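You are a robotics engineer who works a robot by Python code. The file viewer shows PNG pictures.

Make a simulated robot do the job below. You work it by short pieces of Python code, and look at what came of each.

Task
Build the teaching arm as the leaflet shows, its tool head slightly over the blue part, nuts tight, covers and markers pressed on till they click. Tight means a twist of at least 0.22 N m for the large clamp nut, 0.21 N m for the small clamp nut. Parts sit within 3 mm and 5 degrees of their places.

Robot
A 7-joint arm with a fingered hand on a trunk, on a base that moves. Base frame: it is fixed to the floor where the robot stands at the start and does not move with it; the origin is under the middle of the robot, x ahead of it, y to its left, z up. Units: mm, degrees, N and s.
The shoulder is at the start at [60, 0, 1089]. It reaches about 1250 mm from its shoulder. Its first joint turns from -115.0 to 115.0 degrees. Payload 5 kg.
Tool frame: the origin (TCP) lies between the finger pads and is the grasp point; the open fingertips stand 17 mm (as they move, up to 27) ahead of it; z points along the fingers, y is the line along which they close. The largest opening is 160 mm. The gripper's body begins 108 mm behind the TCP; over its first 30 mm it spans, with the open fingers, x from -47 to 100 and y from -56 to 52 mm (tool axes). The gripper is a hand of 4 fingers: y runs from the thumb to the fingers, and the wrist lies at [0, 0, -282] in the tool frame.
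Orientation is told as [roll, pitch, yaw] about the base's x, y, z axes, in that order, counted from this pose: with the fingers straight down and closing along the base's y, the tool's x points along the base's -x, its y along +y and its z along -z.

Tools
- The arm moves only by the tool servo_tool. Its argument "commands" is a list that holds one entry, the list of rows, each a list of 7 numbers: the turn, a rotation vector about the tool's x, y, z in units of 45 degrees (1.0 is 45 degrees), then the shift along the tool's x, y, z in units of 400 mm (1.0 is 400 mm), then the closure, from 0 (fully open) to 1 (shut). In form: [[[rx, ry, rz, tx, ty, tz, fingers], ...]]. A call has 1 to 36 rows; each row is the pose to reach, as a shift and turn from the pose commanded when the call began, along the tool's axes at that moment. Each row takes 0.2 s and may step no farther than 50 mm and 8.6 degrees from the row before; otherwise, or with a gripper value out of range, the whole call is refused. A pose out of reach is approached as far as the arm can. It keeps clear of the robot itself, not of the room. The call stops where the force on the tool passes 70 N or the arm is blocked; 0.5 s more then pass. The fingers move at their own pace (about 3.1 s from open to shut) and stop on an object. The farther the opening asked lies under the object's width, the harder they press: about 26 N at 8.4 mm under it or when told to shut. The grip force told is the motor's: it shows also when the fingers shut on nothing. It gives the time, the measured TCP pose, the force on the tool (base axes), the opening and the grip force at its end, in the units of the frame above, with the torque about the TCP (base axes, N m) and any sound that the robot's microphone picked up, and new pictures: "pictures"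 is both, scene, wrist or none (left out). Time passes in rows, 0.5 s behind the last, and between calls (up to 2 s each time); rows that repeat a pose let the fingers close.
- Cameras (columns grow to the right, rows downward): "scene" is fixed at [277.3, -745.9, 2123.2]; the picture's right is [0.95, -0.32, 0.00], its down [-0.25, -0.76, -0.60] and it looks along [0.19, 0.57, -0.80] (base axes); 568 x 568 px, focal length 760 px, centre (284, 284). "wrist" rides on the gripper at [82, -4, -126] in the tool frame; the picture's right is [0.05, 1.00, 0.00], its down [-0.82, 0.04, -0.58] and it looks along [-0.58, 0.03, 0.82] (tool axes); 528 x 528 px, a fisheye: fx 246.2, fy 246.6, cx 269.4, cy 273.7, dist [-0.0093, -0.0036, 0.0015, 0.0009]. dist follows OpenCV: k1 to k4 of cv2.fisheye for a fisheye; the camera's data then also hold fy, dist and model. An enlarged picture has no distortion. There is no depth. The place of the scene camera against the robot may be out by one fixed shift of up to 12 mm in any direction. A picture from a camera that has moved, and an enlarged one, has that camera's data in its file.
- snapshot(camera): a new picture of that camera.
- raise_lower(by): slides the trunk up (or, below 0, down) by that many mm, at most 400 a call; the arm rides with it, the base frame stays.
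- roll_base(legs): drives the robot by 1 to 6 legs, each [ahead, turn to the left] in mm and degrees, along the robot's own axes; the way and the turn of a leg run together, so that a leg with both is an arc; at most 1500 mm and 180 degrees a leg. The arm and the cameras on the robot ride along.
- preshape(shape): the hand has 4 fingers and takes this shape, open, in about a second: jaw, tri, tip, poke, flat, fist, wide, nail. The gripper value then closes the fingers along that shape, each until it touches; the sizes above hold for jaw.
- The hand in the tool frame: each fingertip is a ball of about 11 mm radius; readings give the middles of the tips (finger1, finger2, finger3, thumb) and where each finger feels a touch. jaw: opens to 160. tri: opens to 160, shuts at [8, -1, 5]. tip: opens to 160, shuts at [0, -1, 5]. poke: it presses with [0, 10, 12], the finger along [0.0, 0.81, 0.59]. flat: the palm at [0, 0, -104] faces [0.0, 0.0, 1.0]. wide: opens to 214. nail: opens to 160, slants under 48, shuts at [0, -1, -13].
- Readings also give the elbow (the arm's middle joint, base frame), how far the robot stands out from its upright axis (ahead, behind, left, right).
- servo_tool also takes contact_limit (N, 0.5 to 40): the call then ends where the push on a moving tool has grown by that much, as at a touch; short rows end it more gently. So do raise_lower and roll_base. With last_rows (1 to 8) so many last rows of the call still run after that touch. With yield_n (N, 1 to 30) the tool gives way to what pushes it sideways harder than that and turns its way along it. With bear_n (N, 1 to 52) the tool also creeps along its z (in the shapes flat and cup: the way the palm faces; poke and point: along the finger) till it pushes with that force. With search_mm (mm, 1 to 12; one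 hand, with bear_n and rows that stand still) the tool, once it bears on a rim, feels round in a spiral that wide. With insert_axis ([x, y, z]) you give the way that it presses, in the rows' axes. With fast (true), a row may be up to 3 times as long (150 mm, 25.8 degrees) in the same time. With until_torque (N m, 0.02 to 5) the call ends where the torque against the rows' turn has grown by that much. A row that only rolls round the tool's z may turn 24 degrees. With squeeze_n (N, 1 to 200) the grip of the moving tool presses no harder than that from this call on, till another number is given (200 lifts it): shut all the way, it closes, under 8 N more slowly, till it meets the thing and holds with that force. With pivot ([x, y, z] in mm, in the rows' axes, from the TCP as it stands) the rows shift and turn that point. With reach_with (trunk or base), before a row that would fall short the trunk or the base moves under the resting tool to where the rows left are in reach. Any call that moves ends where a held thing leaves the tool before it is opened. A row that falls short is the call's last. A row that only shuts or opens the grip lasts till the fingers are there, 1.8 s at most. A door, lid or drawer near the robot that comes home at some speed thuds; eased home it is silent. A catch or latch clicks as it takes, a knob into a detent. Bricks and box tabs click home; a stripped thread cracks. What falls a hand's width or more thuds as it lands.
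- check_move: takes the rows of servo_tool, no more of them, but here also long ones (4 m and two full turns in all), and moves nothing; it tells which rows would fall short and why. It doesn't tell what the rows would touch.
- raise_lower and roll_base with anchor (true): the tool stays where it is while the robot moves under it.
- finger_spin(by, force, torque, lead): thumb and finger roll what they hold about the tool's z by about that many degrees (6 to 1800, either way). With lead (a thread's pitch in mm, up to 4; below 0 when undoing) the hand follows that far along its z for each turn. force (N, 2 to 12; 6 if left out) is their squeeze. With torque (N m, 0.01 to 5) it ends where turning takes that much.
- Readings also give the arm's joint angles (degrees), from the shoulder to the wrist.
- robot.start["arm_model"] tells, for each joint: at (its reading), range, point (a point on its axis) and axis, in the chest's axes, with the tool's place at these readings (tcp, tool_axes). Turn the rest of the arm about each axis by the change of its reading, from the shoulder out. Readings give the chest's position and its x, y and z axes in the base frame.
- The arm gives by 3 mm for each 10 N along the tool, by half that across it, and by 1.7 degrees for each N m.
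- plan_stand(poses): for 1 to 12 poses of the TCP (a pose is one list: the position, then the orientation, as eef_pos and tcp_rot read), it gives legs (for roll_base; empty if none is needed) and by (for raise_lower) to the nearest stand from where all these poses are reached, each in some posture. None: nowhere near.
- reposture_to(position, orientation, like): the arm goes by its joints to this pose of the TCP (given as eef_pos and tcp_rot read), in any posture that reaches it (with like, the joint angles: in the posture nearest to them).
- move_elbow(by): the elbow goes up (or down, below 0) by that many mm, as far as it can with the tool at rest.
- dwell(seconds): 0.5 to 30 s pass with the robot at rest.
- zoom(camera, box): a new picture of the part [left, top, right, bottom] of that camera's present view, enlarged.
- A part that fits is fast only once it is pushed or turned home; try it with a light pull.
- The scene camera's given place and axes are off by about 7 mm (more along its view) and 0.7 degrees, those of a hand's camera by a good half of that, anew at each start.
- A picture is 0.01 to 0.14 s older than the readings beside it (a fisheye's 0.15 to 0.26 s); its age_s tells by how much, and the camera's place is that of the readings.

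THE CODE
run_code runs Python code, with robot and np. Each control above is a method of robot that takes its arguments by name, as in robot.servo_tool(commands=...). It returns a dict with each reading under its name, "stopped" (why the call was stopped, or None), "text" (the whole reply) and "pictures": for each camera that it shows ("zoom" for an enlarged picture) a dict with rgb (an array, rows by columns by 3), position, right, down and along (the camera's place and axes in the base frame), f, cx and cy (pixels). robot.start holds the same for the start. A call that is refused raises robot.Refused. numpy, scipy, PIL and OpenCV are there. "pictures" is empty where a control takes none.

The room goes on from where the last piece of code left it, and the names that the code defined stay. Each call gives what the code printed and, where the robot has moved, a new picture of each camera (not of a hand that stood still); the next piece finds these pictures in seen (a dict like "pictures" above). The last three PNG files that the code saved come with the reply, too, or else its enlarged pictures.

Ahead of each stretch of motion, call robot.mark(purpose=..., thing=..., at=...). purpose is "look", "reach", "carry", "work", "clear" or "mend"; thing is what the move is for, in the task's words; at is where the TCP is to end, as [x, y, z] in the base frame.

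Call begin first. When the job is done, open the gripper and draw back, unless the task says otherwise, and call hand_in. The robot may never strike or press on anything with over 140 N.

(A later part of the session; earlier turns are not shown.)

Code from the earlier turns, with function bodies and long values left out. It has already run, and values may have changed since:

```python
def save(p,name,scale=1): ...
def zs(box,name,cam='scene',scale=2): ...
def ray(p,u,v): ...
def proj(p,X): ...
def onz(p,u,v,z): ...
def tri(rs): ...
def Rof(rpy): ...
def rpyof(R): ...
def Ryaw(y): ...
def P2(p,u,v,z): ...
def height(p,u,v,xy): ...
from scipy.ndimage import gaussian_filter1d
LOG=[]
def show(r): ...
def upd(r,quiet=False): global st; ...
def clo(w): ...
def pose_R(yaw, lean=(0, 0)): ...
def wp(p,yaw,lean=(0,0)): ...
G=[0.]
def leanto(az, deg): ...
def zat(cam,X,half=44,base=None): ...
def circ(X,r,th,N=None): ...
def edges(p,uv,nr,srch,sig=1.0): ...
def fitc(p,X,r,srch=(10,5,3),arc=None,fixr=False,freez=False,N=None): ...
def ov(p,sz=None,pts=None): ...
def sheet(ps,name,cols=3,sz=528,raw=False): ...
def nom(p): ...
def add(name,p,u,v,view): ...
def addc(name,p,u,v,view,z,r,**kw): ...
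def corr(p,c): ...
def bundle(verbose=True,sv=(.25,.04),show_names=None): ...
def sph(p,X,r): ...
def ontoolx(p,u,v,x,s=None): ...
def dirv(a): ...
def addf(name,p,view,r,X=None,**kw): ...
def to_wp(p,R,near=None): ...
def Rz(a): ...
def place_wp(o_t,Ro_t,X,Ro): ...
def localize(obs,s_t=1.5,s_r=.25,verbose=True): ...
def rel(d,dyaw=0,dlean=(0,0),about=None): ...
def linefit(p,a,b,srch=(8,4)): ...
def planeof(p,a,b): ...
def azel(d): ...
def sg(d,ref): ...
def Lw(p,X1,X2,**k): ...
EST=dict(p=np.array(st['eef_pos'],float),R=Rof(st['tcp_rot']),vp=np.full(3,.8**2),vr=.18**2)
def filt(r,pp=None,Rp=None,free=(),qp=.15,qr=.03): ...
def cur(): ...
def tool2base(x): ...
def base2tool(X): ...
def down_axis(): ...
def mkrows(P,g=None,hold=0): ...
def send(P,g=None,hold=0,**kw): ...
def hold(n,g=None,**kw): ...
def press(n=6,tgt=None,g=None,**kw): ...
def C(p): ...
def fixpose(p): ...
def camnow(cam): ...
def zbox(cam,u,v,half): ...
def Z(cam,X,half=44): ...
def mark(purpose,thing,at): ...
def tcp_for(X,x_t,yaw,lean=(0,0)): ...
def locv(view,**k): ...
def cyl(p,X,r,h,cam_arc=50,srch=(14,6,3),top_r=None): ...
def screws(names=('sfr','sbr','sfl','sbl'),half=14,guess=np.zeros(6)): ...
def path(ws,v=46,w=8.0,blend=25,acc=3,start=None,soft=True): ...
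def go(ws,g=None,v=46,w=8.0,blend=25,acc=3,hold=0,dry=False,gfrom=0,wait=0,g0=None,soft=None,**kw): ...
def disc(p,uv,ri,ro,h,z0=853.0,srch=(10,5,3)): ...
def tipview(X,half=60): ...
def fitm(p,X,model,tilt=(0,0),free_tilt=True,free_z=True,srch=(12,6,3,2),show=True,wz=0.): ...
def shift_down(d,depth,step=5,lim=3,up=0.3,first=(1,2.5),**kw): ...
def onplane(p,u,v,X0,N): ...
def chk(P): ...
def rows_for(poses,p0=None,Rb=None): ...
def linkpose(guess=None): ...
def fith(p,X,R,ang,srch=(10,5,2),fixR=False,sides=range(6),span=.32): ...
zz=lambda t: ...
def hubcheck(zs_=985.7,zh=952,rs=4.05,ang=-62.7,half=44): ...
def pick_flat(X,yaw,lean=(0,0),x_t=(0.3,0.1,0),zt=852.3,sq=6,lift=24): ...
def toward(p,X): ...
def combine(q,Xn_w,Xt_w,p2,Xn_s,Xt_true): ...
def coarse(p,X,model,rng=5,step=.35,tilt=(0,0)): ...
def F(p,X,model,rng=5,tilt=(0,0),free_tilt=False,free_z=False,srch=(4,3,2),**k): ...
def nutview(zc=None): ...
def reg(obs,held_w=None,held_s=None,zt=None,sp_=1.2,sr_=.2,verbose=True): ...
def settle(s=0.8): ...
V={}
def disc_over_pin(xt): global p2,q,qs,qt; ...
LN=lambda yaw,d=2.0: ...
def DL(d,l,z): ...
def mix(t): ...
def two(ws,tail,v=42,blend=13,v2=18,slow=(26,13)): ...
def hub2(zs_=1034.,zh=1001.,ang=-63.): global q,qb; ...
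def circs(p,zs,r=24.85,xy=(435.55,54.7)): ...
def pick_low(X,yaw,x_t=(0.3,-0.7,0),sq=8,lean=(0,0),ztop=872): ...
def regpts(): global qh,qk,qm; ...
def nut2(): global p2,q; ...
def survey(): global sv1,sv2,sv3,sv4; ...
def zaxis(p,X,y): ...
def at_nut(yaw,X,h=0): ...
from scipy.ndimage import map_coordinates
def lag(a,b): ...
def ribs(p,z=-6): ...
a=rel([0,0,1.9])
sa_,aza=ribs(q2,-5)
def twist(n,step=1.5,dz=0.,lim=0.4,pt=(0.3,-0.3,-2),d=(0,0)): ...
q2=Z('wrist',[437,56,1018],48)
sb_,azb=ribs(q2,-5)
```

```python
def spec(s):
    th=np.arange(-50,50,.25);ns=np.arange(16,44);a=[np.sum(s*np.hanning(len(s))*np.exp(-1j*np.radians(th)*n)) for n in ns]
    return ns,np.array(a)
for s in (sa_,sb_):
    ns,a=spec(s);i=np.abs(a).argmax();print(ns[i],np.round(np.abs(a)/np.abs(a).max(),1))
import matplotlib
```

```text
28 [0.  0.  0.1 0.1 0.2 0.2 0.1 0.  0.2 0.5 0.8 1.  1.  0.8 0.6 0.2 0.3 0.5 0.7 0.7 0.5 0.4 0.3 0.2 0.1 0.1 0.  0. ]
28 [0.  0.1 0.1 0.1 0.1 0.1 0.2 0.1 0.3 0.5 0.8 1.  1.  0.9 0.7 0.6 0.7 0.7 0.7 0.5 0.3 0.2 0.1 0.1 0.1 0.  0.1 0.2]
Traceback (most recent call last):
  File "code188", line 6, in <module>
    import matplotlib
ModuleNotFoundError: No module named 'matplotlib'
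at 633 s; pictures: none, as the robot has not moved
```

```python
St=F(q2,[437,56.5,1036.1],[(3.05,0,(0,360))],rng=4)[0]
c=cur()
e=tcp_for([St[0],St[1],1019.0],(-0.3,-0.5,-13),-75,leanto(-165,2.0))
mark('work','small clamp nut',e)
r=send([c,(c+e)/2+[0,0,3,0,0,0]]+[e+[0,0,z,0,0,0] for z in (4,2,0.5,-1,-2.5,-4)],clo(33),contact_limit=2)
print(e,cur())
```

```text
fit [ 437.13   56.36 1036.1 ] tilt [0. 0.] q 0.83 tool [  0.46   0.55 -19.94]
t 636.3 pos [437.4, 57.6, 1001.0] rot [2.0, 0.1, -75.2] F [1.0, -0.3, 0.6] T [0.0, 0.0, -0.02] w 33.7 gf 0.1 stopped stopped in row 8: the force on the tool changed by as much as was asked; the commanded pose now lies on the row's line, as far along as the tool got
    fingertips: [[30.1, 125.1, -15.2], [0.6, 26.9, -12.1], [-30.3, 125.3, -14.5], [-0.1, -29.2, -14.1]]
    touch: [-, [0.4, 18.4, -5.0], -, [-0.1, -18.9, -6.3]]
    joint angles: [-1.7, 11.0, 4.8, 122.8, -0.8, 44.3, -7.5]
    joints allow a turn about the tool's z of: [190.0, -230.0]
    stopped in row 8: the force on the tool changed by as much as was asked; the commanded pose now lies on the row's line, as far along as the tool got
   est [ 437.87   57.01 1001.  ] innov [-0.57  0.71 -1.03] [ 0.1   0.03 -0.2 ]
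[ 438.    56.9 1006.   -75.     0.5   -1.9] [ 437.9   57.  1001.   -75.     0.5   -1.9]
at 636 s; pictures: scene, wrist
```

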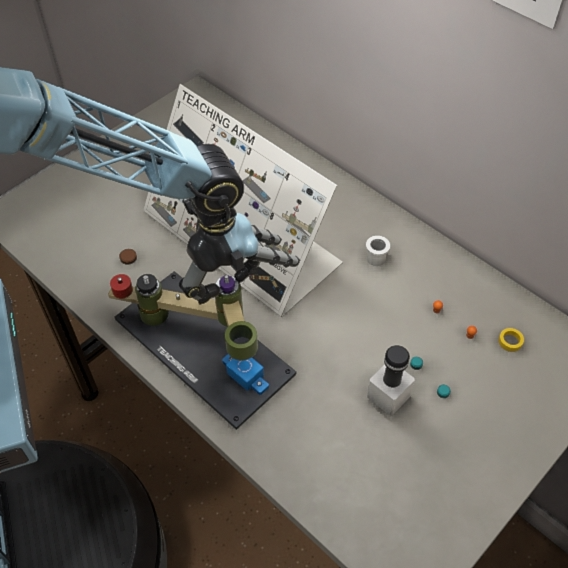

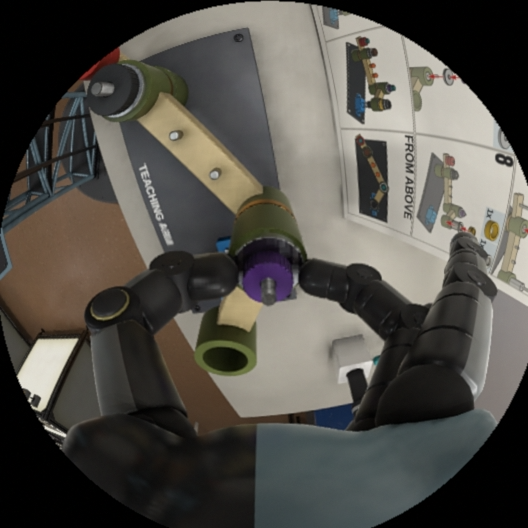

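```python
a=rel([0,0,5.6]);b=rel([0,0,3.9])
r=send([rel([0,0,3]),a,a],[clo(33),clo(33),clo(28.5)])
r=send([b,b,b],[clo(28.5),clo(28.5),1.0],squeeze_n=22)
r=hold(3,1.0)
q2=Z('wrist',[437,56,1018],48);sa_,aza=ribs(q2,-17)
```

```text
t 637.9 pos [437.8, 56.4, 1007.0] rot [2.0, 0.1, -75.2] F [0.3, -0.1, 0.8] T [0.0, -0.01, 0.0] w 27.0 gf 0.0 stopped None
    fingertips: [[30.1, 123.8, -14.4], [0.0, 25.7, -10.5], [-29.6, 123.9, -13.8], [-0.1, -26.2, -13.9]]
    touch: [-, -, -, [-1.1, -17.2, -5.1]]
    joint angles: [-1.6, 10.6, 4.8, 122.5, -0.7, 45.0, -7.7]
    joints allow a turn about the tool's z of: [190.0, -170.0]
   est [ 437.86   56.91 1006.8 ] innov [-0.07 -0.61  0.4 ] [ 0.08  0.02 -0.17]
t 639.5 pos [439.2, 57.7, 1006.0] rot [1.9, 0.1, -75.2] F [-0.4, -0.5, 0.3] T [0.01, 0.06, -0.02] w 20.3 gf 21.9 stopped None
    mean force: [-0.19, -0.14, 1.33]
    fingertips: [[30.0, 112.2, -5.0], [-0.4, 20.3, -11.8], [-30.1, 112.3, -5.1], [-0.3, -22.4, -13.9]]
    touch: [-, [1.4, 14.0, -9.5], -, [-0.2, -13.8, -7.3]]
    joint angles: [-1.6, 10.8, 4.8, 122.4, -0.8, 45.1, -7.6]
    joints allow a turn about the tool's z of: [190.0, -170.0]
   est [ 438.1    57.13 1005.29] innov [1.33 0.69 1.1 ] [ 0.06  0.12 -0.17]
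t 640.3 pos [439.2, 57.8, 1006.2] rot [1.9, 0.1, -75.2] F [-0.4, 0.6, 0.7] T [-0.04, 0.04, 0.0] w 19.7 gf 21.3 stopped None
    mean force: [-0.27, -0.07, 0.83]
    fingertips: [[30.0, 94.7, 4.0], [-0.4, 20.3, -11.8], [-29.8, 96.4, 4.1], [-0.3, -22.4, -13.9]]
    touch: [-, [0.8, 13.3, -8.0], -, [0.3, -14.7, -7.8]]
    joint angles: [-1.6, 10.7, 4.8, 122.4, -0.8, 45.1, -7.6]
    joints allow a turn about the tool's z of: [190.0, -170.0]
  fit [ 437.02   60.01 1026.02] tilt [0. 0.] q 0.86 tool [  3.07   0.42 -20.73]
at 640 s; pictures: scene, wrist, 777_zoom.png
```

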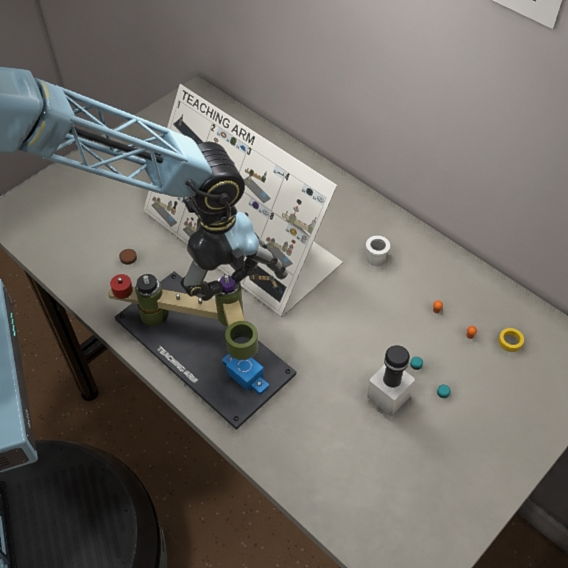

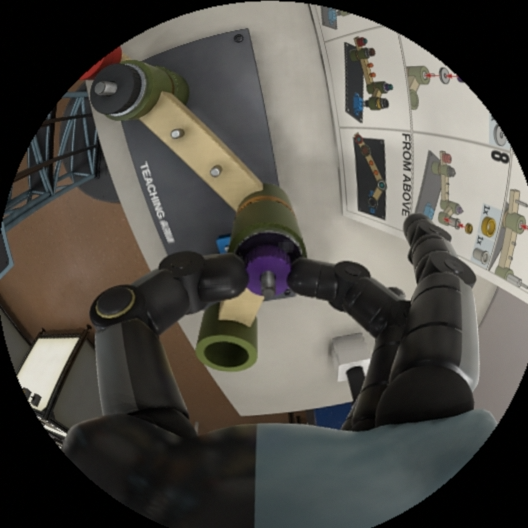

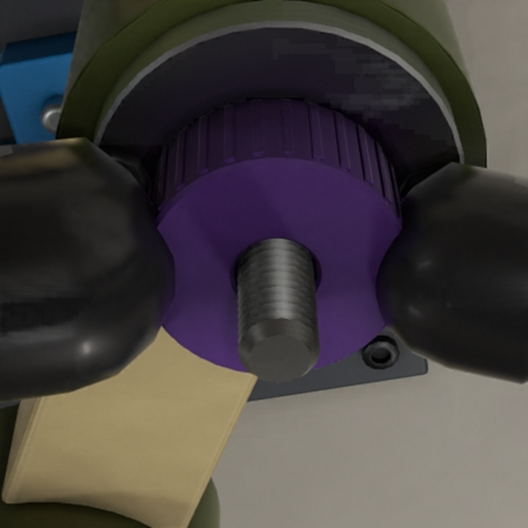

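```python
def ribs(p,z=-16):
    N=F(p,tool2base([0,0,z]),[(13.75,0,(-50,50)),(4.6,0,(-100,100))],rng=3)[0]
    az=np.degrees(np.arctan2(*(p['position']-N)[[1,0]]));th=np.arange(-50,50,.25)
    im=p['rgb'].astype(float).sum(2);S=[]
    for dz in np.arange(2.5,10,.5):
        uv=proj(p,N+np.c_[14.15*np.cos(np.radians(az+th)),14.15*np.sin(np.radians(az+th)),np.full(len(th),-dz)])
        S.append(map_coordinates(im,[uv[:,1]-.5,uv[:,0]-.5],order=1))
    s=np.mean(S,0);s=s-gaussian_filter1d(s,16);return s,az
sa_,aza=ribs(q2)
r=twist(12,1.5,0,0.36,pt=(0,-0.3,-13),d=(-.6,-1.0))
q2=Z('wrist',[437,56,1018],48);sb_,azb=ribs(q2)
print('hand turned',azb-aza,'nut against hand',lag(sa_,sb_))
```

```text
fit [ 438.26   57.   1021.28] tilt [0. 0.] q 0.7 tool [ -0.16   0.67 -15.98]
t 643.5 pos [437.0, 55.6, 1004.4] rot [1.8, -0.1, -93.0] F [2.9, -1.0, 1.6] T [-0.03, 0.02, 0.08] w 18.9 gf 22.0 stopped None
    fingertips: [[29.5, 95.5, 4.7], [-0.4, 20.3, -11.8], [-29.8, 95.2, 3.8], [0.0, -21.7, -15.2]]
    touch: [-, [2.9, 13.2, -7.0], -, [-2.2, -14.6, -7.7]]
    joint angles: [-4.1, 10.5, 2.3, 122.7, -1.2, 44.9, 10.5]
    joints allow a turn about the tool's z of: [170.0, -190.0]
   est [ 437.44   55.85 1005.04] innov [-0.53 -0.3  -0.89] [-0.12  0.19  0.06]
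torque [0.08, 0.08, 0.04] 0.067
  fit [ 437.85   56.55 1021.03] tilt [0. 0.] q 0.72 tool [  0.72   0.92 -15.97]
hand turned -17.80532308195231 nut against hand (np.float64(4.75), np.float64(0.95))
at 644 s; pictures: scene, wrist, 782_zoom.png
```

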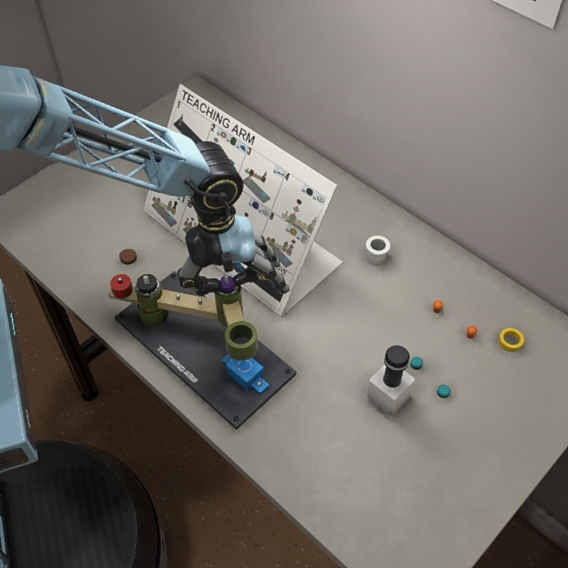

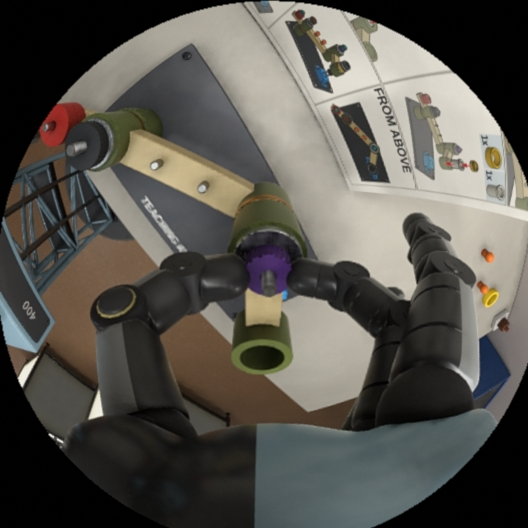

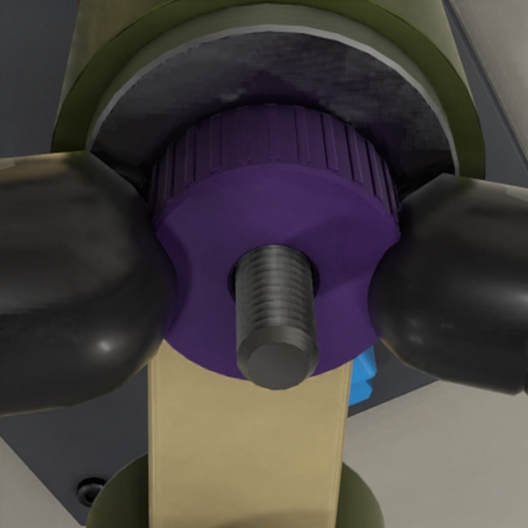

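```python
print([ (L_['t'],k,v) for L_ in LOG for k,v in L_.items() if 'sound' in k or 'heard' in k])
sa_,aza=sb_,azb
r=twist(12,1.25,0,0.27,pt=(0,-0.3,-13))
q2=Z('wrist',[437,56,1018],48);sb_,azb=ribs(q2)
print('hand turned',azb-aza,'nut against hand',lag(sa_,sb_))
```

```text
[]
t 648.7 pos [437.0, 55.6, 1004.6] rot [2.1, -0.2, -107.6] F [2.4, -1.8, -0.4] T [0.03, 0.1, 0.29] w 18.0 gf 21.9 stopped None
    fingertips: [[29.5, 95.5, 4.7], [-0.3, 19.3, -11.6], [-29.8, 95.2, 3.8], [0.0, -23.6, -14.8]]
    touch: [-, [-2.5, 13.6, -8.5], -, [2.4, -14.0, -6.1]]
    joint angles: [-6.2, 10.6, 0.3, 122.6, -1.6, 45.0, 25.6]
    joints allow a turn about the tool's z of: [150.0, -260.0]
   est [ 437.33   55.65 1004.93] innov [-0.4  -0.06 -0.44] [-0.24 -0.07  0.45]
torque [0.29, 0.17, 0.15] 0.203
  fit [ 437.27   55.86 1020.92] tilt [0. 0.] q 0.64 tool [  0.18   0.43 -15.99]
hand turned -15.282091659596475 nut against hand (np.float64(6.25), np.float64(0.94))
at 650 s; pictures: scene, wrist, 787_zoom.png
```

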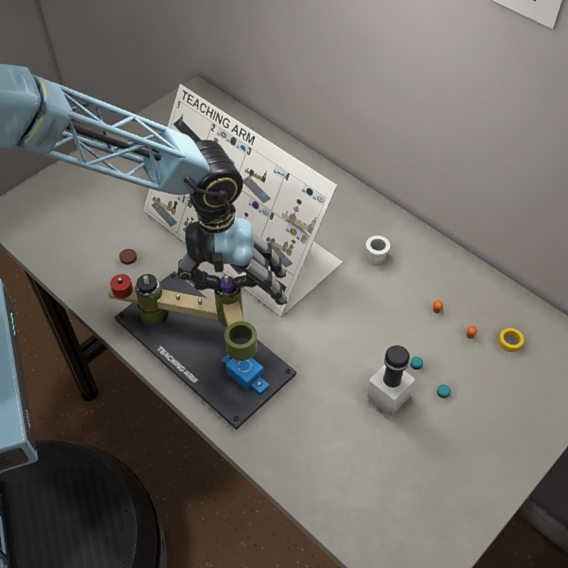

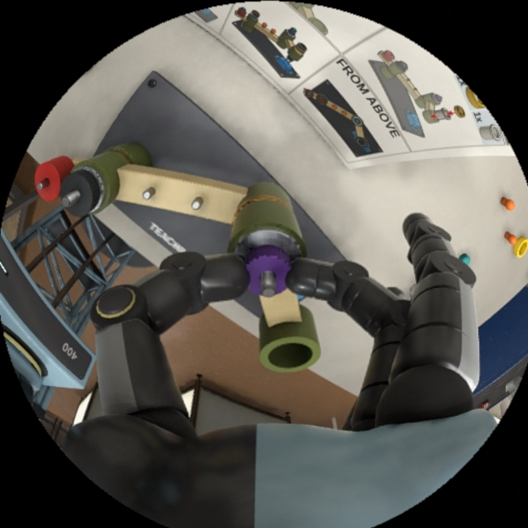

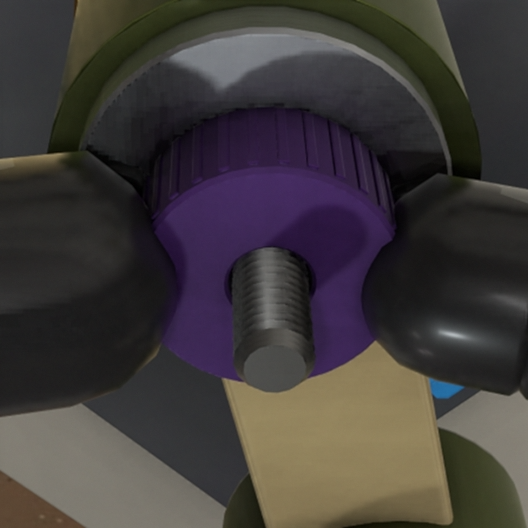

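```python
T=[robot.dwell(seconds=0.5)['ft_torque'][2] for i in range(3)];print(T)
q2=Z('wrist',[437,56,1018],48);sa_,aza=ribs(q2);print('creep',lag(sb_,sa_))
r=twist(8,1.25,0,0.3,pt=(0,-0.3,-13))
q2=Z('wrist',[437,56,1018],48);sb_,azb=ribs(q2)
print('hand turned',azb-aza,'nut against hand',lag(sa_,sb_))
```

```text
[0.12, 0.1, 0.11]
  fit [ 437.21   56.03 1020.92] tilt [0. 0.] q 0.79 tool [  0.32   0.32 -15.99]
creep (np.float64(-0.75), np.float64(0.98))
t 653.7 pos [437.6, 54.9, 1005.7] rot [1.9, -0.1, -117.8] F [0.6, -1.0, 2.8] T [0.02, 0.0, 0.18] w 14.2 gf 22.5 stopped None
    fingertips: [[29.5, 95.5, 4.7], [0.7, 17.4, -11.7], [-30.1, 94.8, 4.6], [0.4, -20.8, -13.0]]
    touch: [-, [-2.7, 12.2, -3.4], -, [-4.5, -14.2, -5.4]]
    joint angles: [-7.5, 10.7, -1.0, 122.3, -1.4, 45.5, 35.6]
    joints allow a turn about the tool's z of: [140.0, -220.0]
   est [ 437.33   55.42 1005.1 ] innov [ 0.32 -0.63  0.77] [-0.03  0.11  0.18]
torque [0.18, 0.24, 0.01] 0.143
  fit [ 436.35   54.44 1021.09] tilt [0. 0.] q 0.6 tool [ -1.33   0.14 -15.99]
hand turned -10.209560045578243 nut against hand (np.float64(3.5), np.float64(0.89))
at 655 s; pictures: scene, wrist, 792_zoom.png, 796_zoom.png
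```

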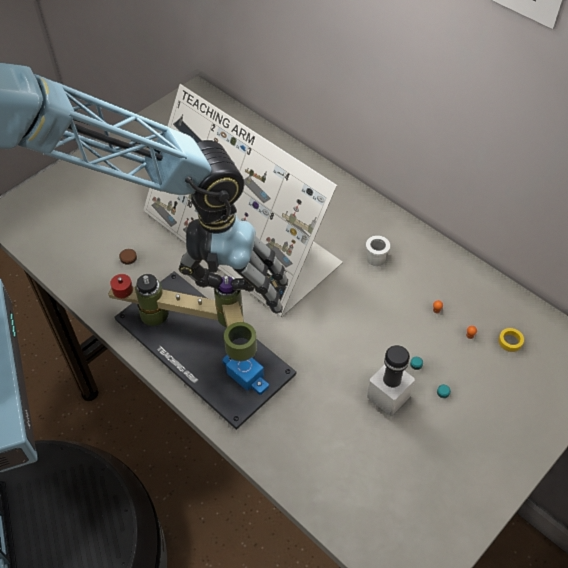

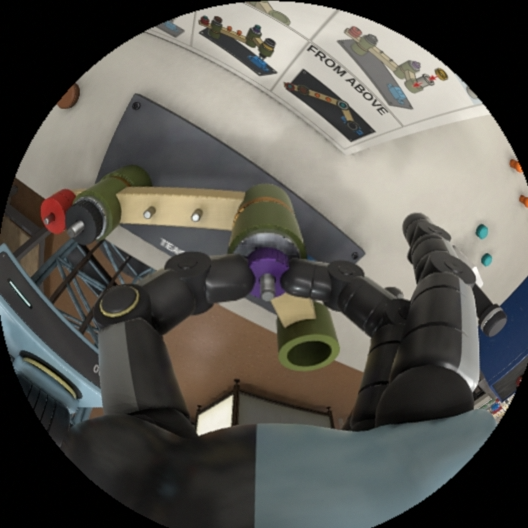

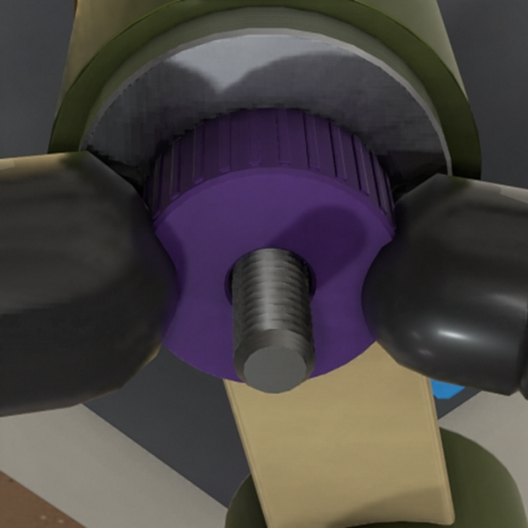

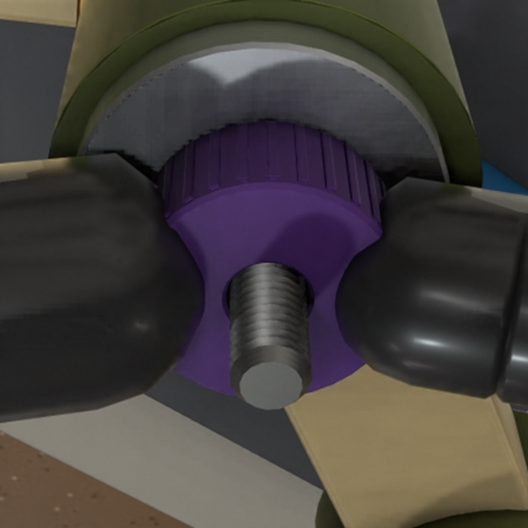

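```python
c=cur()
mark('mend','small clamp nut',[437,56,1022])
r=hold(1,clo(38),squeeze_n=16)
e=tcp_for([437.2,56,1026],(-0.3,-0.2,5),-60,leanto(-150,2.0));e[2]=1031
r=go([c+[0,0,14,6,0,0],e],v=14,w=8,acc=1.5,blend=4)
r=robot.preshape(shape='tip');upd(r,True);G[0]=0
r=hold(2,clo(36));filt(r,EST['p'],EST['R'])
q=Z('wrist',[437,56,1014],44);p2=Z('scene',[437,56,1014],16)
St_s=F(p2,[436.5,56,1034],[(3.05,0,(0,360))],rng=4)[0]
St=F(q,St_s+[0,0,1.7],[(3.05,0,(0,360))],rng=5)[0]
Hw=F(q,[St[0],St[1],1003.7],[(24.8,0,(-90,90))],rng=4)[0]
Ns=F(p2,[St_s[0],St_s[1],1020.0],[(13.75,0,(-10,70)),(14,-.3,(100,220)),(4.4,0,(-70,70))],rng=3)[0];print('nut',zaxis(p2,Ns,St_s[1]))
Nb=F(p2,[Ns[0],Ns[1],1007.6],[(14,0,(-20,80))],rng=2)[0];print('nut bottom',zaxis(p2,Nb,St_s[1]))
Ws=F(p2,[St_s[0],St_s[1],1007.6],[(20.6,0,(-10,170))],rng=3)[0];print('washer',zaxis(p2,Ws,St_s[1]))
sheet([q,p2],'z1.png',2,sz=750,raw=True)
```

```text
t 656.6 pos [437.6, 55.9, 1006.1] rot [2.1, 0.0, -118.2] F [1.1, 0.0, -0.6] T [0.0, 0.01, -0.03] w 38.0 gf 0.0 stopped None
    mean force: [-0.41, -0.02, -0.65]
    fingertips: [[29.7, 124.1, -14.6], [0.2, 29.6, -11.5], [-30.3, 124.8, -14.4], [-0.2, -32.1, -13.7]]
    joint angles: [-7.6, 10.7, -1.1, 122.5, -1.5, 45.2, 36.1]
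    joints allow a turn about the tool's z of: [140.0, -220.0]
t 658.9 pos [436.4, 55.9, 1029.7] rot [1.9, -0.2, -60.3] F [0.5, -0.7, -0.1] T [-0.02, -0.01, -0.03] w 38.1 gf 0.0 stopped None
    fingertips: [[30.5, 124.8, -14.8], [0.2, 29.6, -11.5], [-30.3, 124.8, -14.4], [-0.2, -32.1, -13.7]]
    joint angles: [-0.5, 8.8, 5.5, 121.3, -0.4, 48.1, -23.0]
    joints allow a turn about the tool's z of: [200.0, -150.0]
   est [ 436.96   56.21 1030.74] innov [-0.67 -0.37 -1.3 ] [-0.22 -0.01 -0.3 ]
t 663.1 pos [436.1, 56.0, 1029.6] rot [1.9, -0.3, -60.3] F [0.6, -0.1, 0.9] T [0.03, 0.01, -0.03] w 36.9 gf 0.1 stopped None
    mean force: [0.03, 0.13, 0.07]
    fingertips: [[30.5, 124.8, -14.8], [0.2, 27.9, 5.8], [-30.3, 124.8, -14.4], [0.3, -29.7, 4.2]]
    joint angles: [-0.5, 8.8, 5.5, 121.3, -0.4, 48.1, -23.0]
    joints allow a turn about the tool's z of: [200.0, -150.0]
   est [ 436.81   56.17 1030.52] innov [-0.86 -0.21 -1.14] [-0.28 -0.06 -0.25]
  fit [ 436.2    55.71 1034.  ] tilt [0. 0.] q 1.0 tool [-0.1  -0.63 -3.5 ]
  fit [ 437.32   55.83 1035.7 ] tilt [0. 0.] q 1.0 tool [-0.56  0.45 -5.17]
  fit [ 436.85   56.57 1003.7 ] tilt [0. 0.] q 0.89 tool [ 0.36 -0.69 26.81]
  fit [ 436.3    55.61 1020.  ] tilt [0. 0.] q 0.98 tool [-0.22 -1.08 10.49]
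nut 1019.8589138018583
  fit [ 435.74   55.89 1007.6 ] tilt [0. 0.] q 0.94 tool [ 0.31 -1.85 22.87]
nut bottom 1007.8417773586395
  fit [ 436.61   56.7  1007.6 ] tilt [0. 0.] q 0.84 tool [ 0.58 -0.7  22.91]
washer 1008.9392501502123
at 663 s; pictures: scene, wrist, z1.png
```

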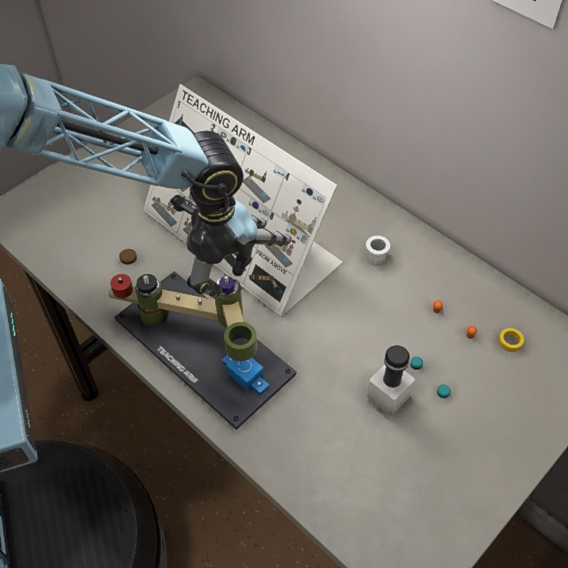

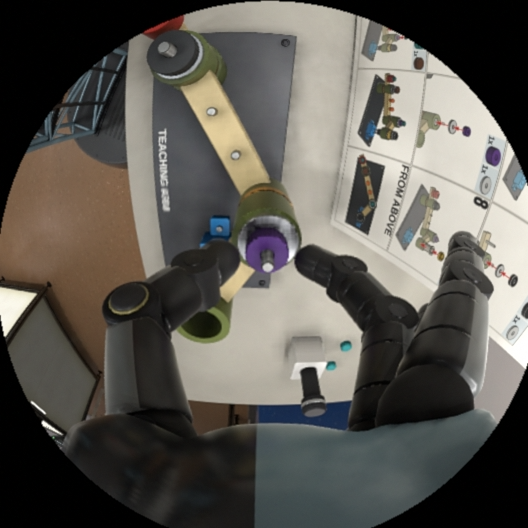

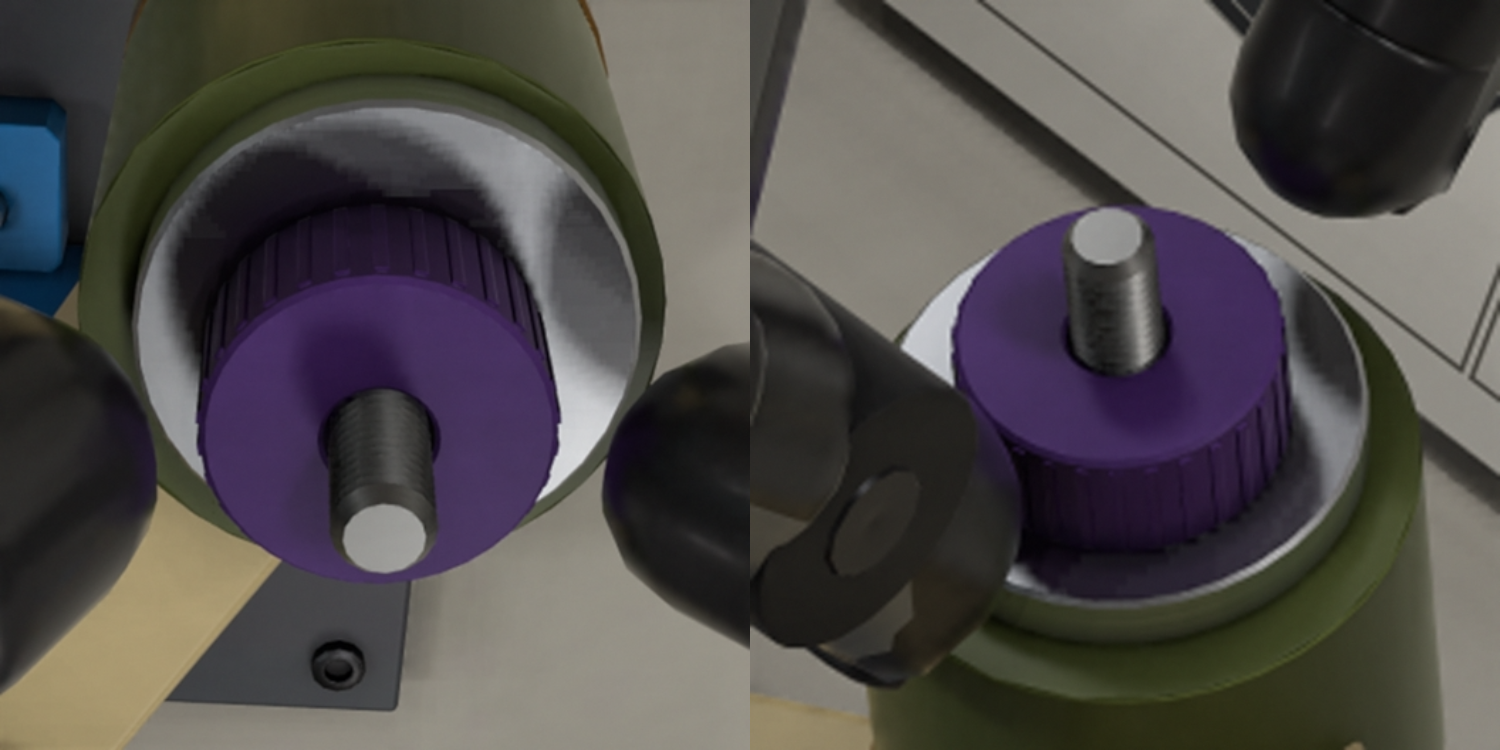

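```python
e=tcp_for([St[0]-.1,St[1]+.2,1018.5],(-0.3,-0.3,5),-60,leanto(-150,2.0))
mark('work','small clamp nut',e)
r=send([e+[0,0,z,0,0,0] for z in (3.5,1,-1,-2,-3,-4,-5)],clo(32),contact_limit=1.5)
z0=cur()[2]
a=rel([0,0,2.3])
r=send([a,a,a],[G[0],G[0],1.0],squeeze_n=16)
r=hold(2,1.0)
q2=Z('wrist',[437,56,1018],48);sa_,aza=ribs(q2,0.5)
```

```text
t 665.1 pos [437.7, 58.1, 1019.8] rot [1.9, -0.1, -60.1] F [0.2, 0.6, 1.7] T [0.0, 0.05, 0.02] w 32.4 gf 0.0 stopped stopped in row 7: the force on the tool changed by as much as was asked; the commanded pose now lies on the row's line, as far along as the tool got
    fingertips: [[30.5, 124.8, -14.8], [-0.2, 26.1, 6.3], [-29.7, 124.6, -15.2], [-0.3, -28.4, 4.8]]
    touch: [-, -, -, [-1.7, -21.3, 12.0]]
    joint angles: [-0.6, 9.5, 5.6, 121.7, -0.3, 46.9, -23.2]
    joints allow a turn about the tool's z of: [200.0, -150.0]
    stopped in row 7: the force on the tool changed by as much as was asked; the commanded pose now lies on the row's line, as far along as the tool got
   est [ 437.27   56.65 1019.8 ] innov [ 0.52  1.75 -0.  ] [-0.14  0.04 -0.1 ]
t 667.0 pos [438.1, 56.7, 1023.8] rot [2.3, -0.2, -60.2] F [-0.1, 0.6, -0.6] T [0.1, -0.17, -0.06] w 24.2 gf 16.1 stopped None
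    mean force: [-0.09, 0.44, 0.18]
    fingertips: [[30.3, 111.5, -4.1], [-0.4, 22.1, 5.1], [-29.7, 111.8, -4.1], [-0.1, -23.8, 3.5]]
    touch: [-, [5.4, 19.7, 18.4], -, [-1.5, -14.1, 3.3]]
    joint angles: [-0.4, 9.3, 5.6, 121.7, -0.1, 46.9, -23.4]
    joints allow a turn about the tool's z of: [200.0, -150.0]
   est [ 437.41   56.66 1022.96] innov [0.83 0.05 1.7 ] [-0.   -0.37 -0.18]
t 667.6 pos [438.0, 56.7, 1023.8] rot [2.3, -0.2, -60.2] F [-0.5, -0.8, 0.1] T [0.1, -0.11, -0.03] w 24.1 gf 15.9 stopped None
    mean force: [-0.44, 0.27, -0.23]
    fingertips: [[30.4, 96.9, 4.0], [-0.4, 22.1, 5.1], [-30.4, 96.4, 3.7], [-0.1, -23.8, 3.5]]
    touch: [-, [5.0, 20.3, 18.3], -, [-0.7, -14.1, 4.4]]
    joint angles: [-0.4, 9.3, 5.6, 121.7, -0.1, 46.9, -23.5]
    joints allow a turn about the tool's z of: [200.0, -150.0]
  fit [ 436.89   57.23 1022.46] tilt [0. 0.] q 0.91 tool [ 0.75 -0.18  0.49]
at 668 s; pictures: scene, wrist, 808_zoom.png
```

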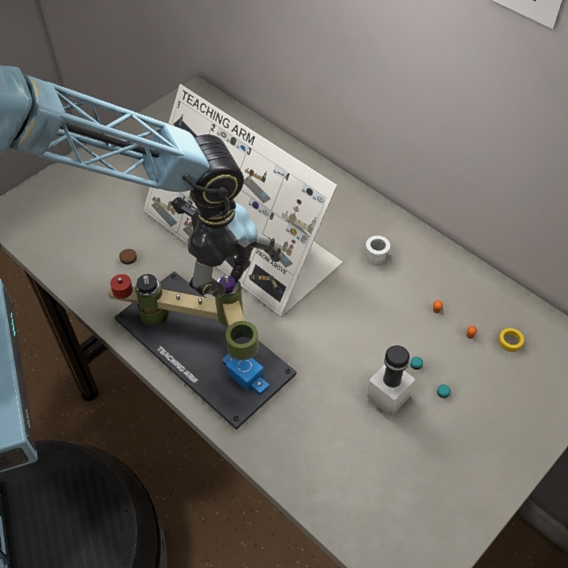

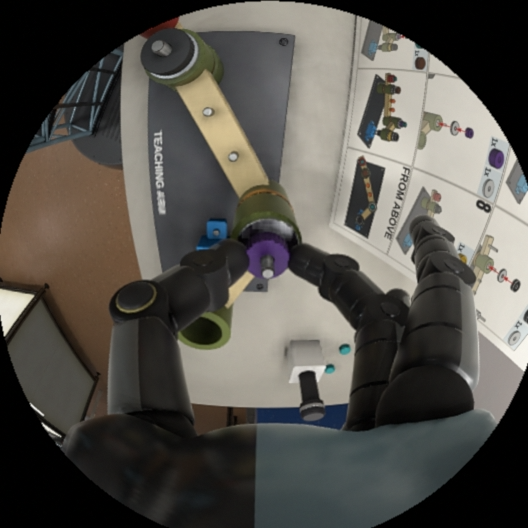

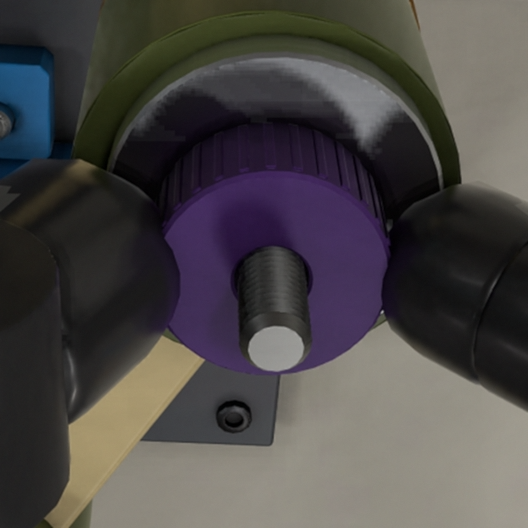

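```python
N3=tool2base([0.3,-0.6,5])
a=rel([0,0,0.5],0,leanto(-150,3.0),about=N3)
r=send([cur(),a,a],[clo(30),clo(30),1.0],squeeze_n=16)
r=hold(2,1.0)
q2=Z('wrist',[437,56,1018],48);sa_,aza=ribs(q2,0.5)
```

```text
t 670.0 pos [438.1, 56.6, 1024.5] rot [5.0, -0.1, -60.4] F [-0.3, -0.9, 0.5] T [-0.04, 0.05, -0.08] w 21.7 gf 15.8 stopped None
    fingertips: [[29.3, 106.8, -1.4], [-0.2, 19.7, 5.9], [-30.3, 108.3, -1.8], [-0.1, -23.8, 3.5]]
    touch: [-, [0.5, 12.1, 5.6], -, [-1.1, -14.7, 5.5]]
    joint angles: [0.3, 8.0, 5.7, 123.4, 1.7, 43.9, -25.3]
    joints allow a turn about the tool's z of: [200.0, -150.0]
   est [ 437.34   56.54 1023.84] innov [0.92 0.07 1.02] [-0.07 -0.   -0.35]
t 670.5 pos [438.1, 56.6, 1024.6] rot [5.0, -0.1, -60.4] F [-0.4, -0.3, -0.4] T [0.0, 0.04, -0.07] w 21.7 gf 16.1 stopped None
    mean force: [-0.52, -0.44, -0.22]
    fingertips: [[30.1, 99.2, 3.2], [-0.2, 19.7, 5.9], [-29.5, 99.5, 3.7], [-0.1, -23.8, 3.5]]
    touch: [-, [1.4, 11.6, 5.3], -, [-1.4, -15.7, 5.3]]
    joint angles: [0.3, 8.0, 5.7, 123.4, 1.7, 43.9, -25.3]
    joints allow a turn about the tool's z of: [200.0, -150.0]
  fit [ 436.77   57.95 1023.34] tilt [0. 0.] q 0.83 tool [1.5  0.16 0.51]
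at 671 s; pictures: scene, wrist, 812_zoom.png
```

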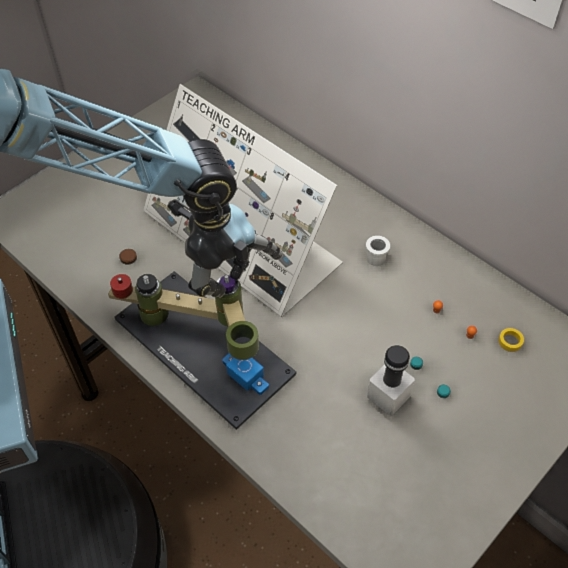

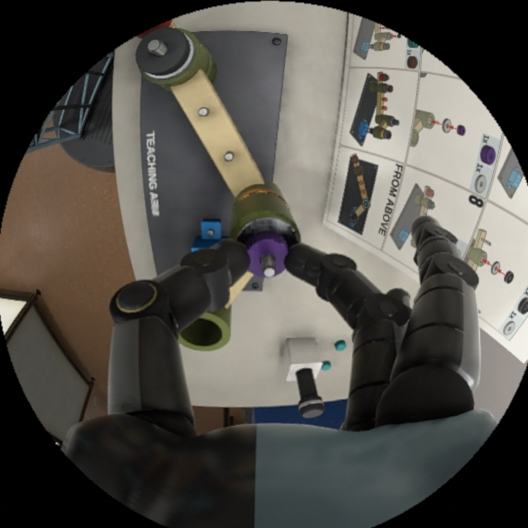

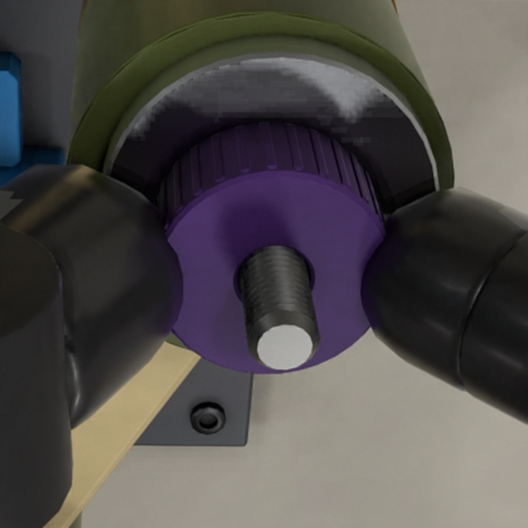

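```python
def tstep(n,step=1.5,lim=0.42):
    global sa_,aza,q2
    r=twist(n,step,0,lim,pt=(0,-0.5,5))
    q2=Z('wrist',[437,56,1018],48);sb_,azb=ribs(q2,0.5)
    print('hand turned',round(azb-aza,1),'nut against hand',lag(sa_,sb_));sa_,aza=sb_,azb;return r
r=tstep(12)
```

```text
t 674.0 pos [436.8, 56.5, 1023.7] rot [5.3, 0.0, -77.5] F [1.1, -1.1, 2.9] T [-0.01, -0.04, 0.24] w 21.6 gf 15.9 stopped None
    fingertips: [[29.8, 94.8, 3.3], [-0.2, 19.7, 5.9], [-30.3, 94.1, 4.9], [0.3, -23.6, 4.1]]
    touch: [-, [0.0, 12.9, 6.7], -, [0.6, -13.0, 4.5]]
    joint angles: [-2.1, 7.6, 3.9, 123.9, 0.1, 43.2, -6.3]
    joints allow a turn about the tool's z of: [180.0, -170.0]
   est [ 437.25   56.52 1023.8 ] innov [-0.55 -0.02 -0.14] [ 0.11 -0.26  0.6 ]
torque [0.24, 0.2, 0.2] 0.213
  fit [ 437.68   57.57 1023.3 ] tilt [0. 0.] q 0.81 tool [0.94 0.59 0.55]
hand turned -17.6 nut against hand (np.float64(-0.5), np.float64(0.96))
at 675 s; pictures: scene, wrist, 817_zoom.png
```

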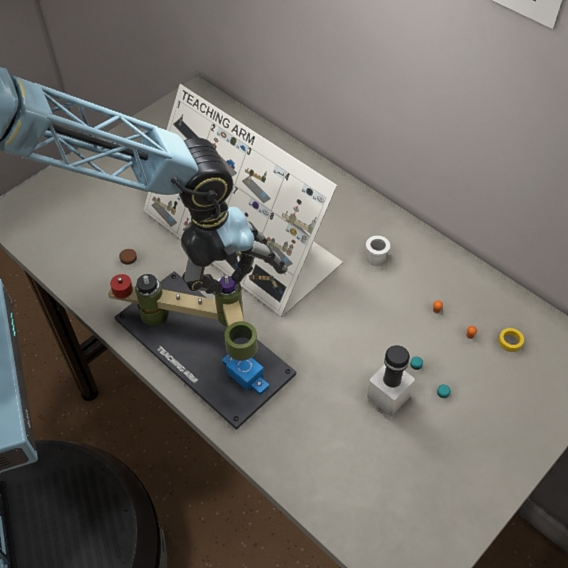

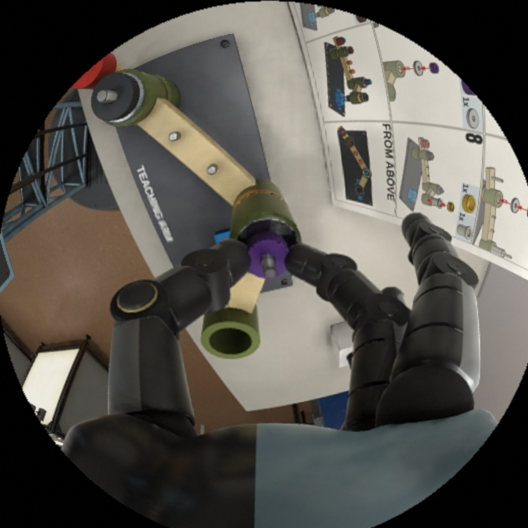

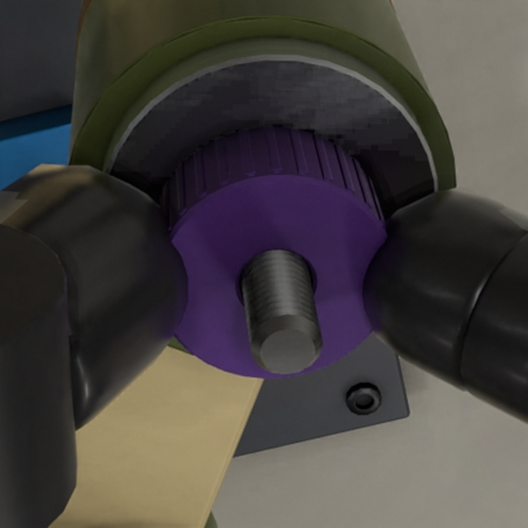

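```python
r=tstep(4,1.5,0.25)
r=tstep(4,1.5,0.25)
```

```text
t 676.0 pos [436.4, 56.7, 1023.7] rot [5.3, 0.1, -83.7] F [0.8, 0.3, 1.5] T [-0.03, -0.02, 0.32] w 21.6 gf 15.6 stopped None
    fingertips: [[29.8, 94.8, 3.3], [-0.2, 19.7, 5.9], [-30.3, 94.1, 4.9], [0.3, -23.6, 4.1]]
    touch: [-, [-1.1, 14.2, 7.4], -, [1.7, -14.6, 5.0]]
    joint angles: [-3.0, 7.6, 3.3, 124.0, -0.5, 43.1, 0.5]
    joints allow a turn about the tool's z of: [180.0, -180.0]
   est [ 437.11   56.55 1023.78] innov [-0.86  0.19 -0.1 ] [ 0.17 -0.21  0.31]
torque [0.32, 0.03, 0.09] 0.147
  fit [ 436.61   57.3  1023.28] tilt [0. 0.] q 0.89 tool [ 0.8  -0.46  0.46]
hand turned -6.6 nut against hand (np.float64(3.25), np.float64(0.95))
t 678.1 pos [436.4, 56.0, 1026.2] rot [5.3, -0.1, -89.8] F [-0.3, -0.4, 5.0] T [-0.03, -0.07, 0.25] w 19.6 gf 15.9 stopped None
    fingertips: [[29.8, 94.8, 3.3], [-0.2, 15.5, 4.1], [-30.3, 94.1, 4.9], [0.2, -21.6, 2.7]]
    touch: [-, [-1.4, 11.9, 6.8], -, [0.4, -14.7, 4.1]]
    joint angles: [-4.1, 7.5, 2.5, 123.8, -1.7, 43.4, 7.9]
    joints allow a turn about the tool's z of: [170.0, -180.0]
   est [ 436.99   56.45 1024.3 ] innov [-0.71 -0.54  2.42] [-0.08 -0.2   0.16]
torque [0.25, 0.25, 0.24] 0.247
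  fit [ 436.51   57.55 1023.8 ] tilt [0. 0.] q 0.81 tool [ 1.11 -0.52  0.45]
hand turned -5.9 nut against hand (np.float64(4.75), np.float64(0.97))
at 679 s; pictures: scene, wrist, 822_zoom.png, 826_zoom.png
```

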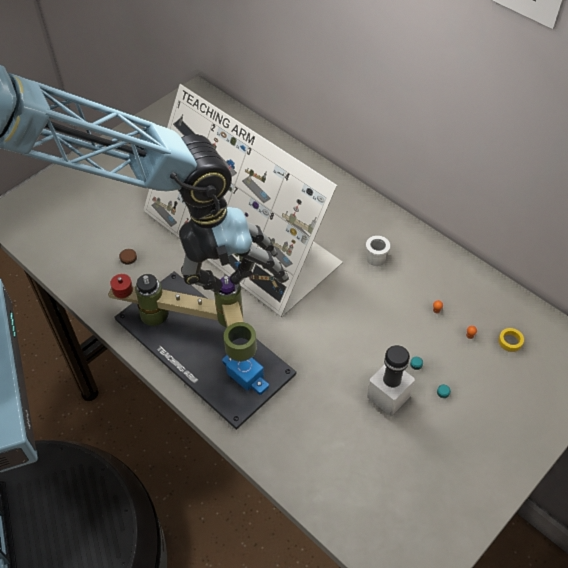

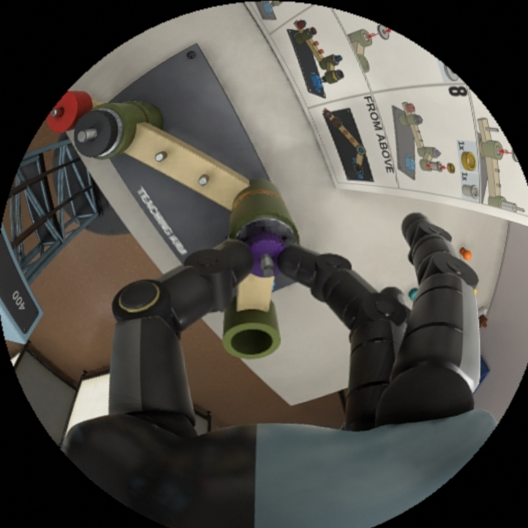

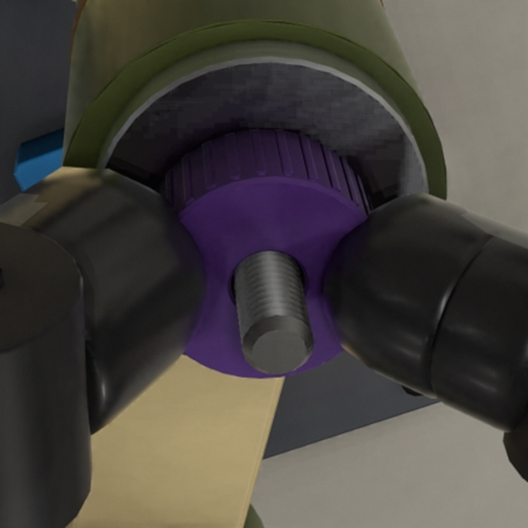

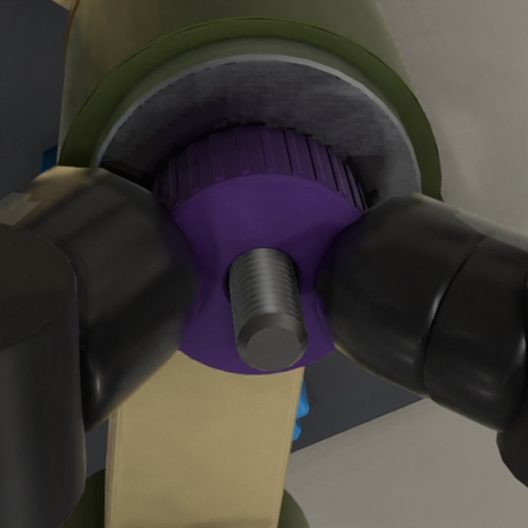

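```python
c=cur()
mark('clear','small clamp nut',c+[0,0,45,0,0,0])
r=hold(1,clo(42),squeeze_n=12)
r=go([c+[0,0,22,0,0,0],wp([c[0]+4,c[1]-4,1072],-96)],v=24,acc=1.5,blend=6,soft=False)
r=robot.preshape(shape='tri');upd(r,True);G[0]=0
sb=Z('scene',[778,135,880],20)
BU=F(sb,[778,135,899.5],[(16.3,0,(0,360)),(23.9,0,(100,260))],rng=3)[0]
print(fitc(sb,BU,16.3,srch=(5,3,2)),fitc(sb,BU,23.9,srch=(5,3,2)))
az=np.degrees(np.arctan2(*(sb['position']-BU)[[1,0]]))
print(fitc(sb,[BU[0],BU[1],852.5],19.8,arc=(az-75,az+75)))
print(fitc(sb,[BU[0],BU[1],894],23.9,arc=(az-60,az+60),fixr=True,srch=(6,3,2)))
sy=Z('scene',[944,-142,862],18)
sh=Z('scene',[671,-174,940],44)
sheet([sb,sy,sh,V['bush']],'z1.png',2,sz=640)
```

```text
t 681.5 pos [436.4, 56.0, 1026.2] rot [5.3, -0.2, -89.8] F [-0.2, 0.8, -0.2] T [-0.02, 0.01, 0.0] w 42.8 gf 0.1 stopped None
    mean force: [0.2, -0.13, 3.32]
    fingertips: [[29.3, 122.2, -12.1], [0.5, 31.1, 5.8], [-29.7, 124.4, -14.4], [0.1, -33.2, 4.1]]
    joint angles: [-4.1, 7.5, 2.6, 123.8, -1.7, 43.4, 7.9]
    joints allow a turn about the tool's z of: [170.0, -180.0]
t 682.6 pos [441.5, 51.5, 1071.0] rot [0.1, 0.2, -96.2] F [-1.1, 0.3, 0.2] T [0.01, -0.01, 0.04] w 42.8 gf 0.0 stopped None
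    fingertips: [[30.0, 121.3, -12.6], [0.5, 31.1, 5.8], [-29.3, 124.0, -15.0], [0.1, -33.2, 4.1]]
    joint angles: [-3.7, 7.6, 1.8, 116.8, -0.2, 55.6, 11.9]
    joints allow a turn about the tool's z of: [160.0, -190.0]
   est [ 441.08   52.28 1071.79] innov [ 0.51 -0.95 -1.  ] [ 0.19 -0.12 -0.2 ]
  fit [777.83 135.23 899.5 ] tilt [0. 0.] q 0.69 tool [117.77 326.13 172.45]
(array([777.8, 135.2, 899.5]), np.float64(16.220043883774544), np.float64(1.0)) (array([777.7, 135.1, 899.5]), np.float64(24.839445925243393), np.float64(1.0))
(array([778. , 135.6, 852.5]), np.float64(19.73338475065423), np.float64(1.0))
(array([777.4, 134.6, 894. ]), 23.9, np.float64(0.7857142857142856))
at 684 s; pictures: scene, wrist, z1.png
```

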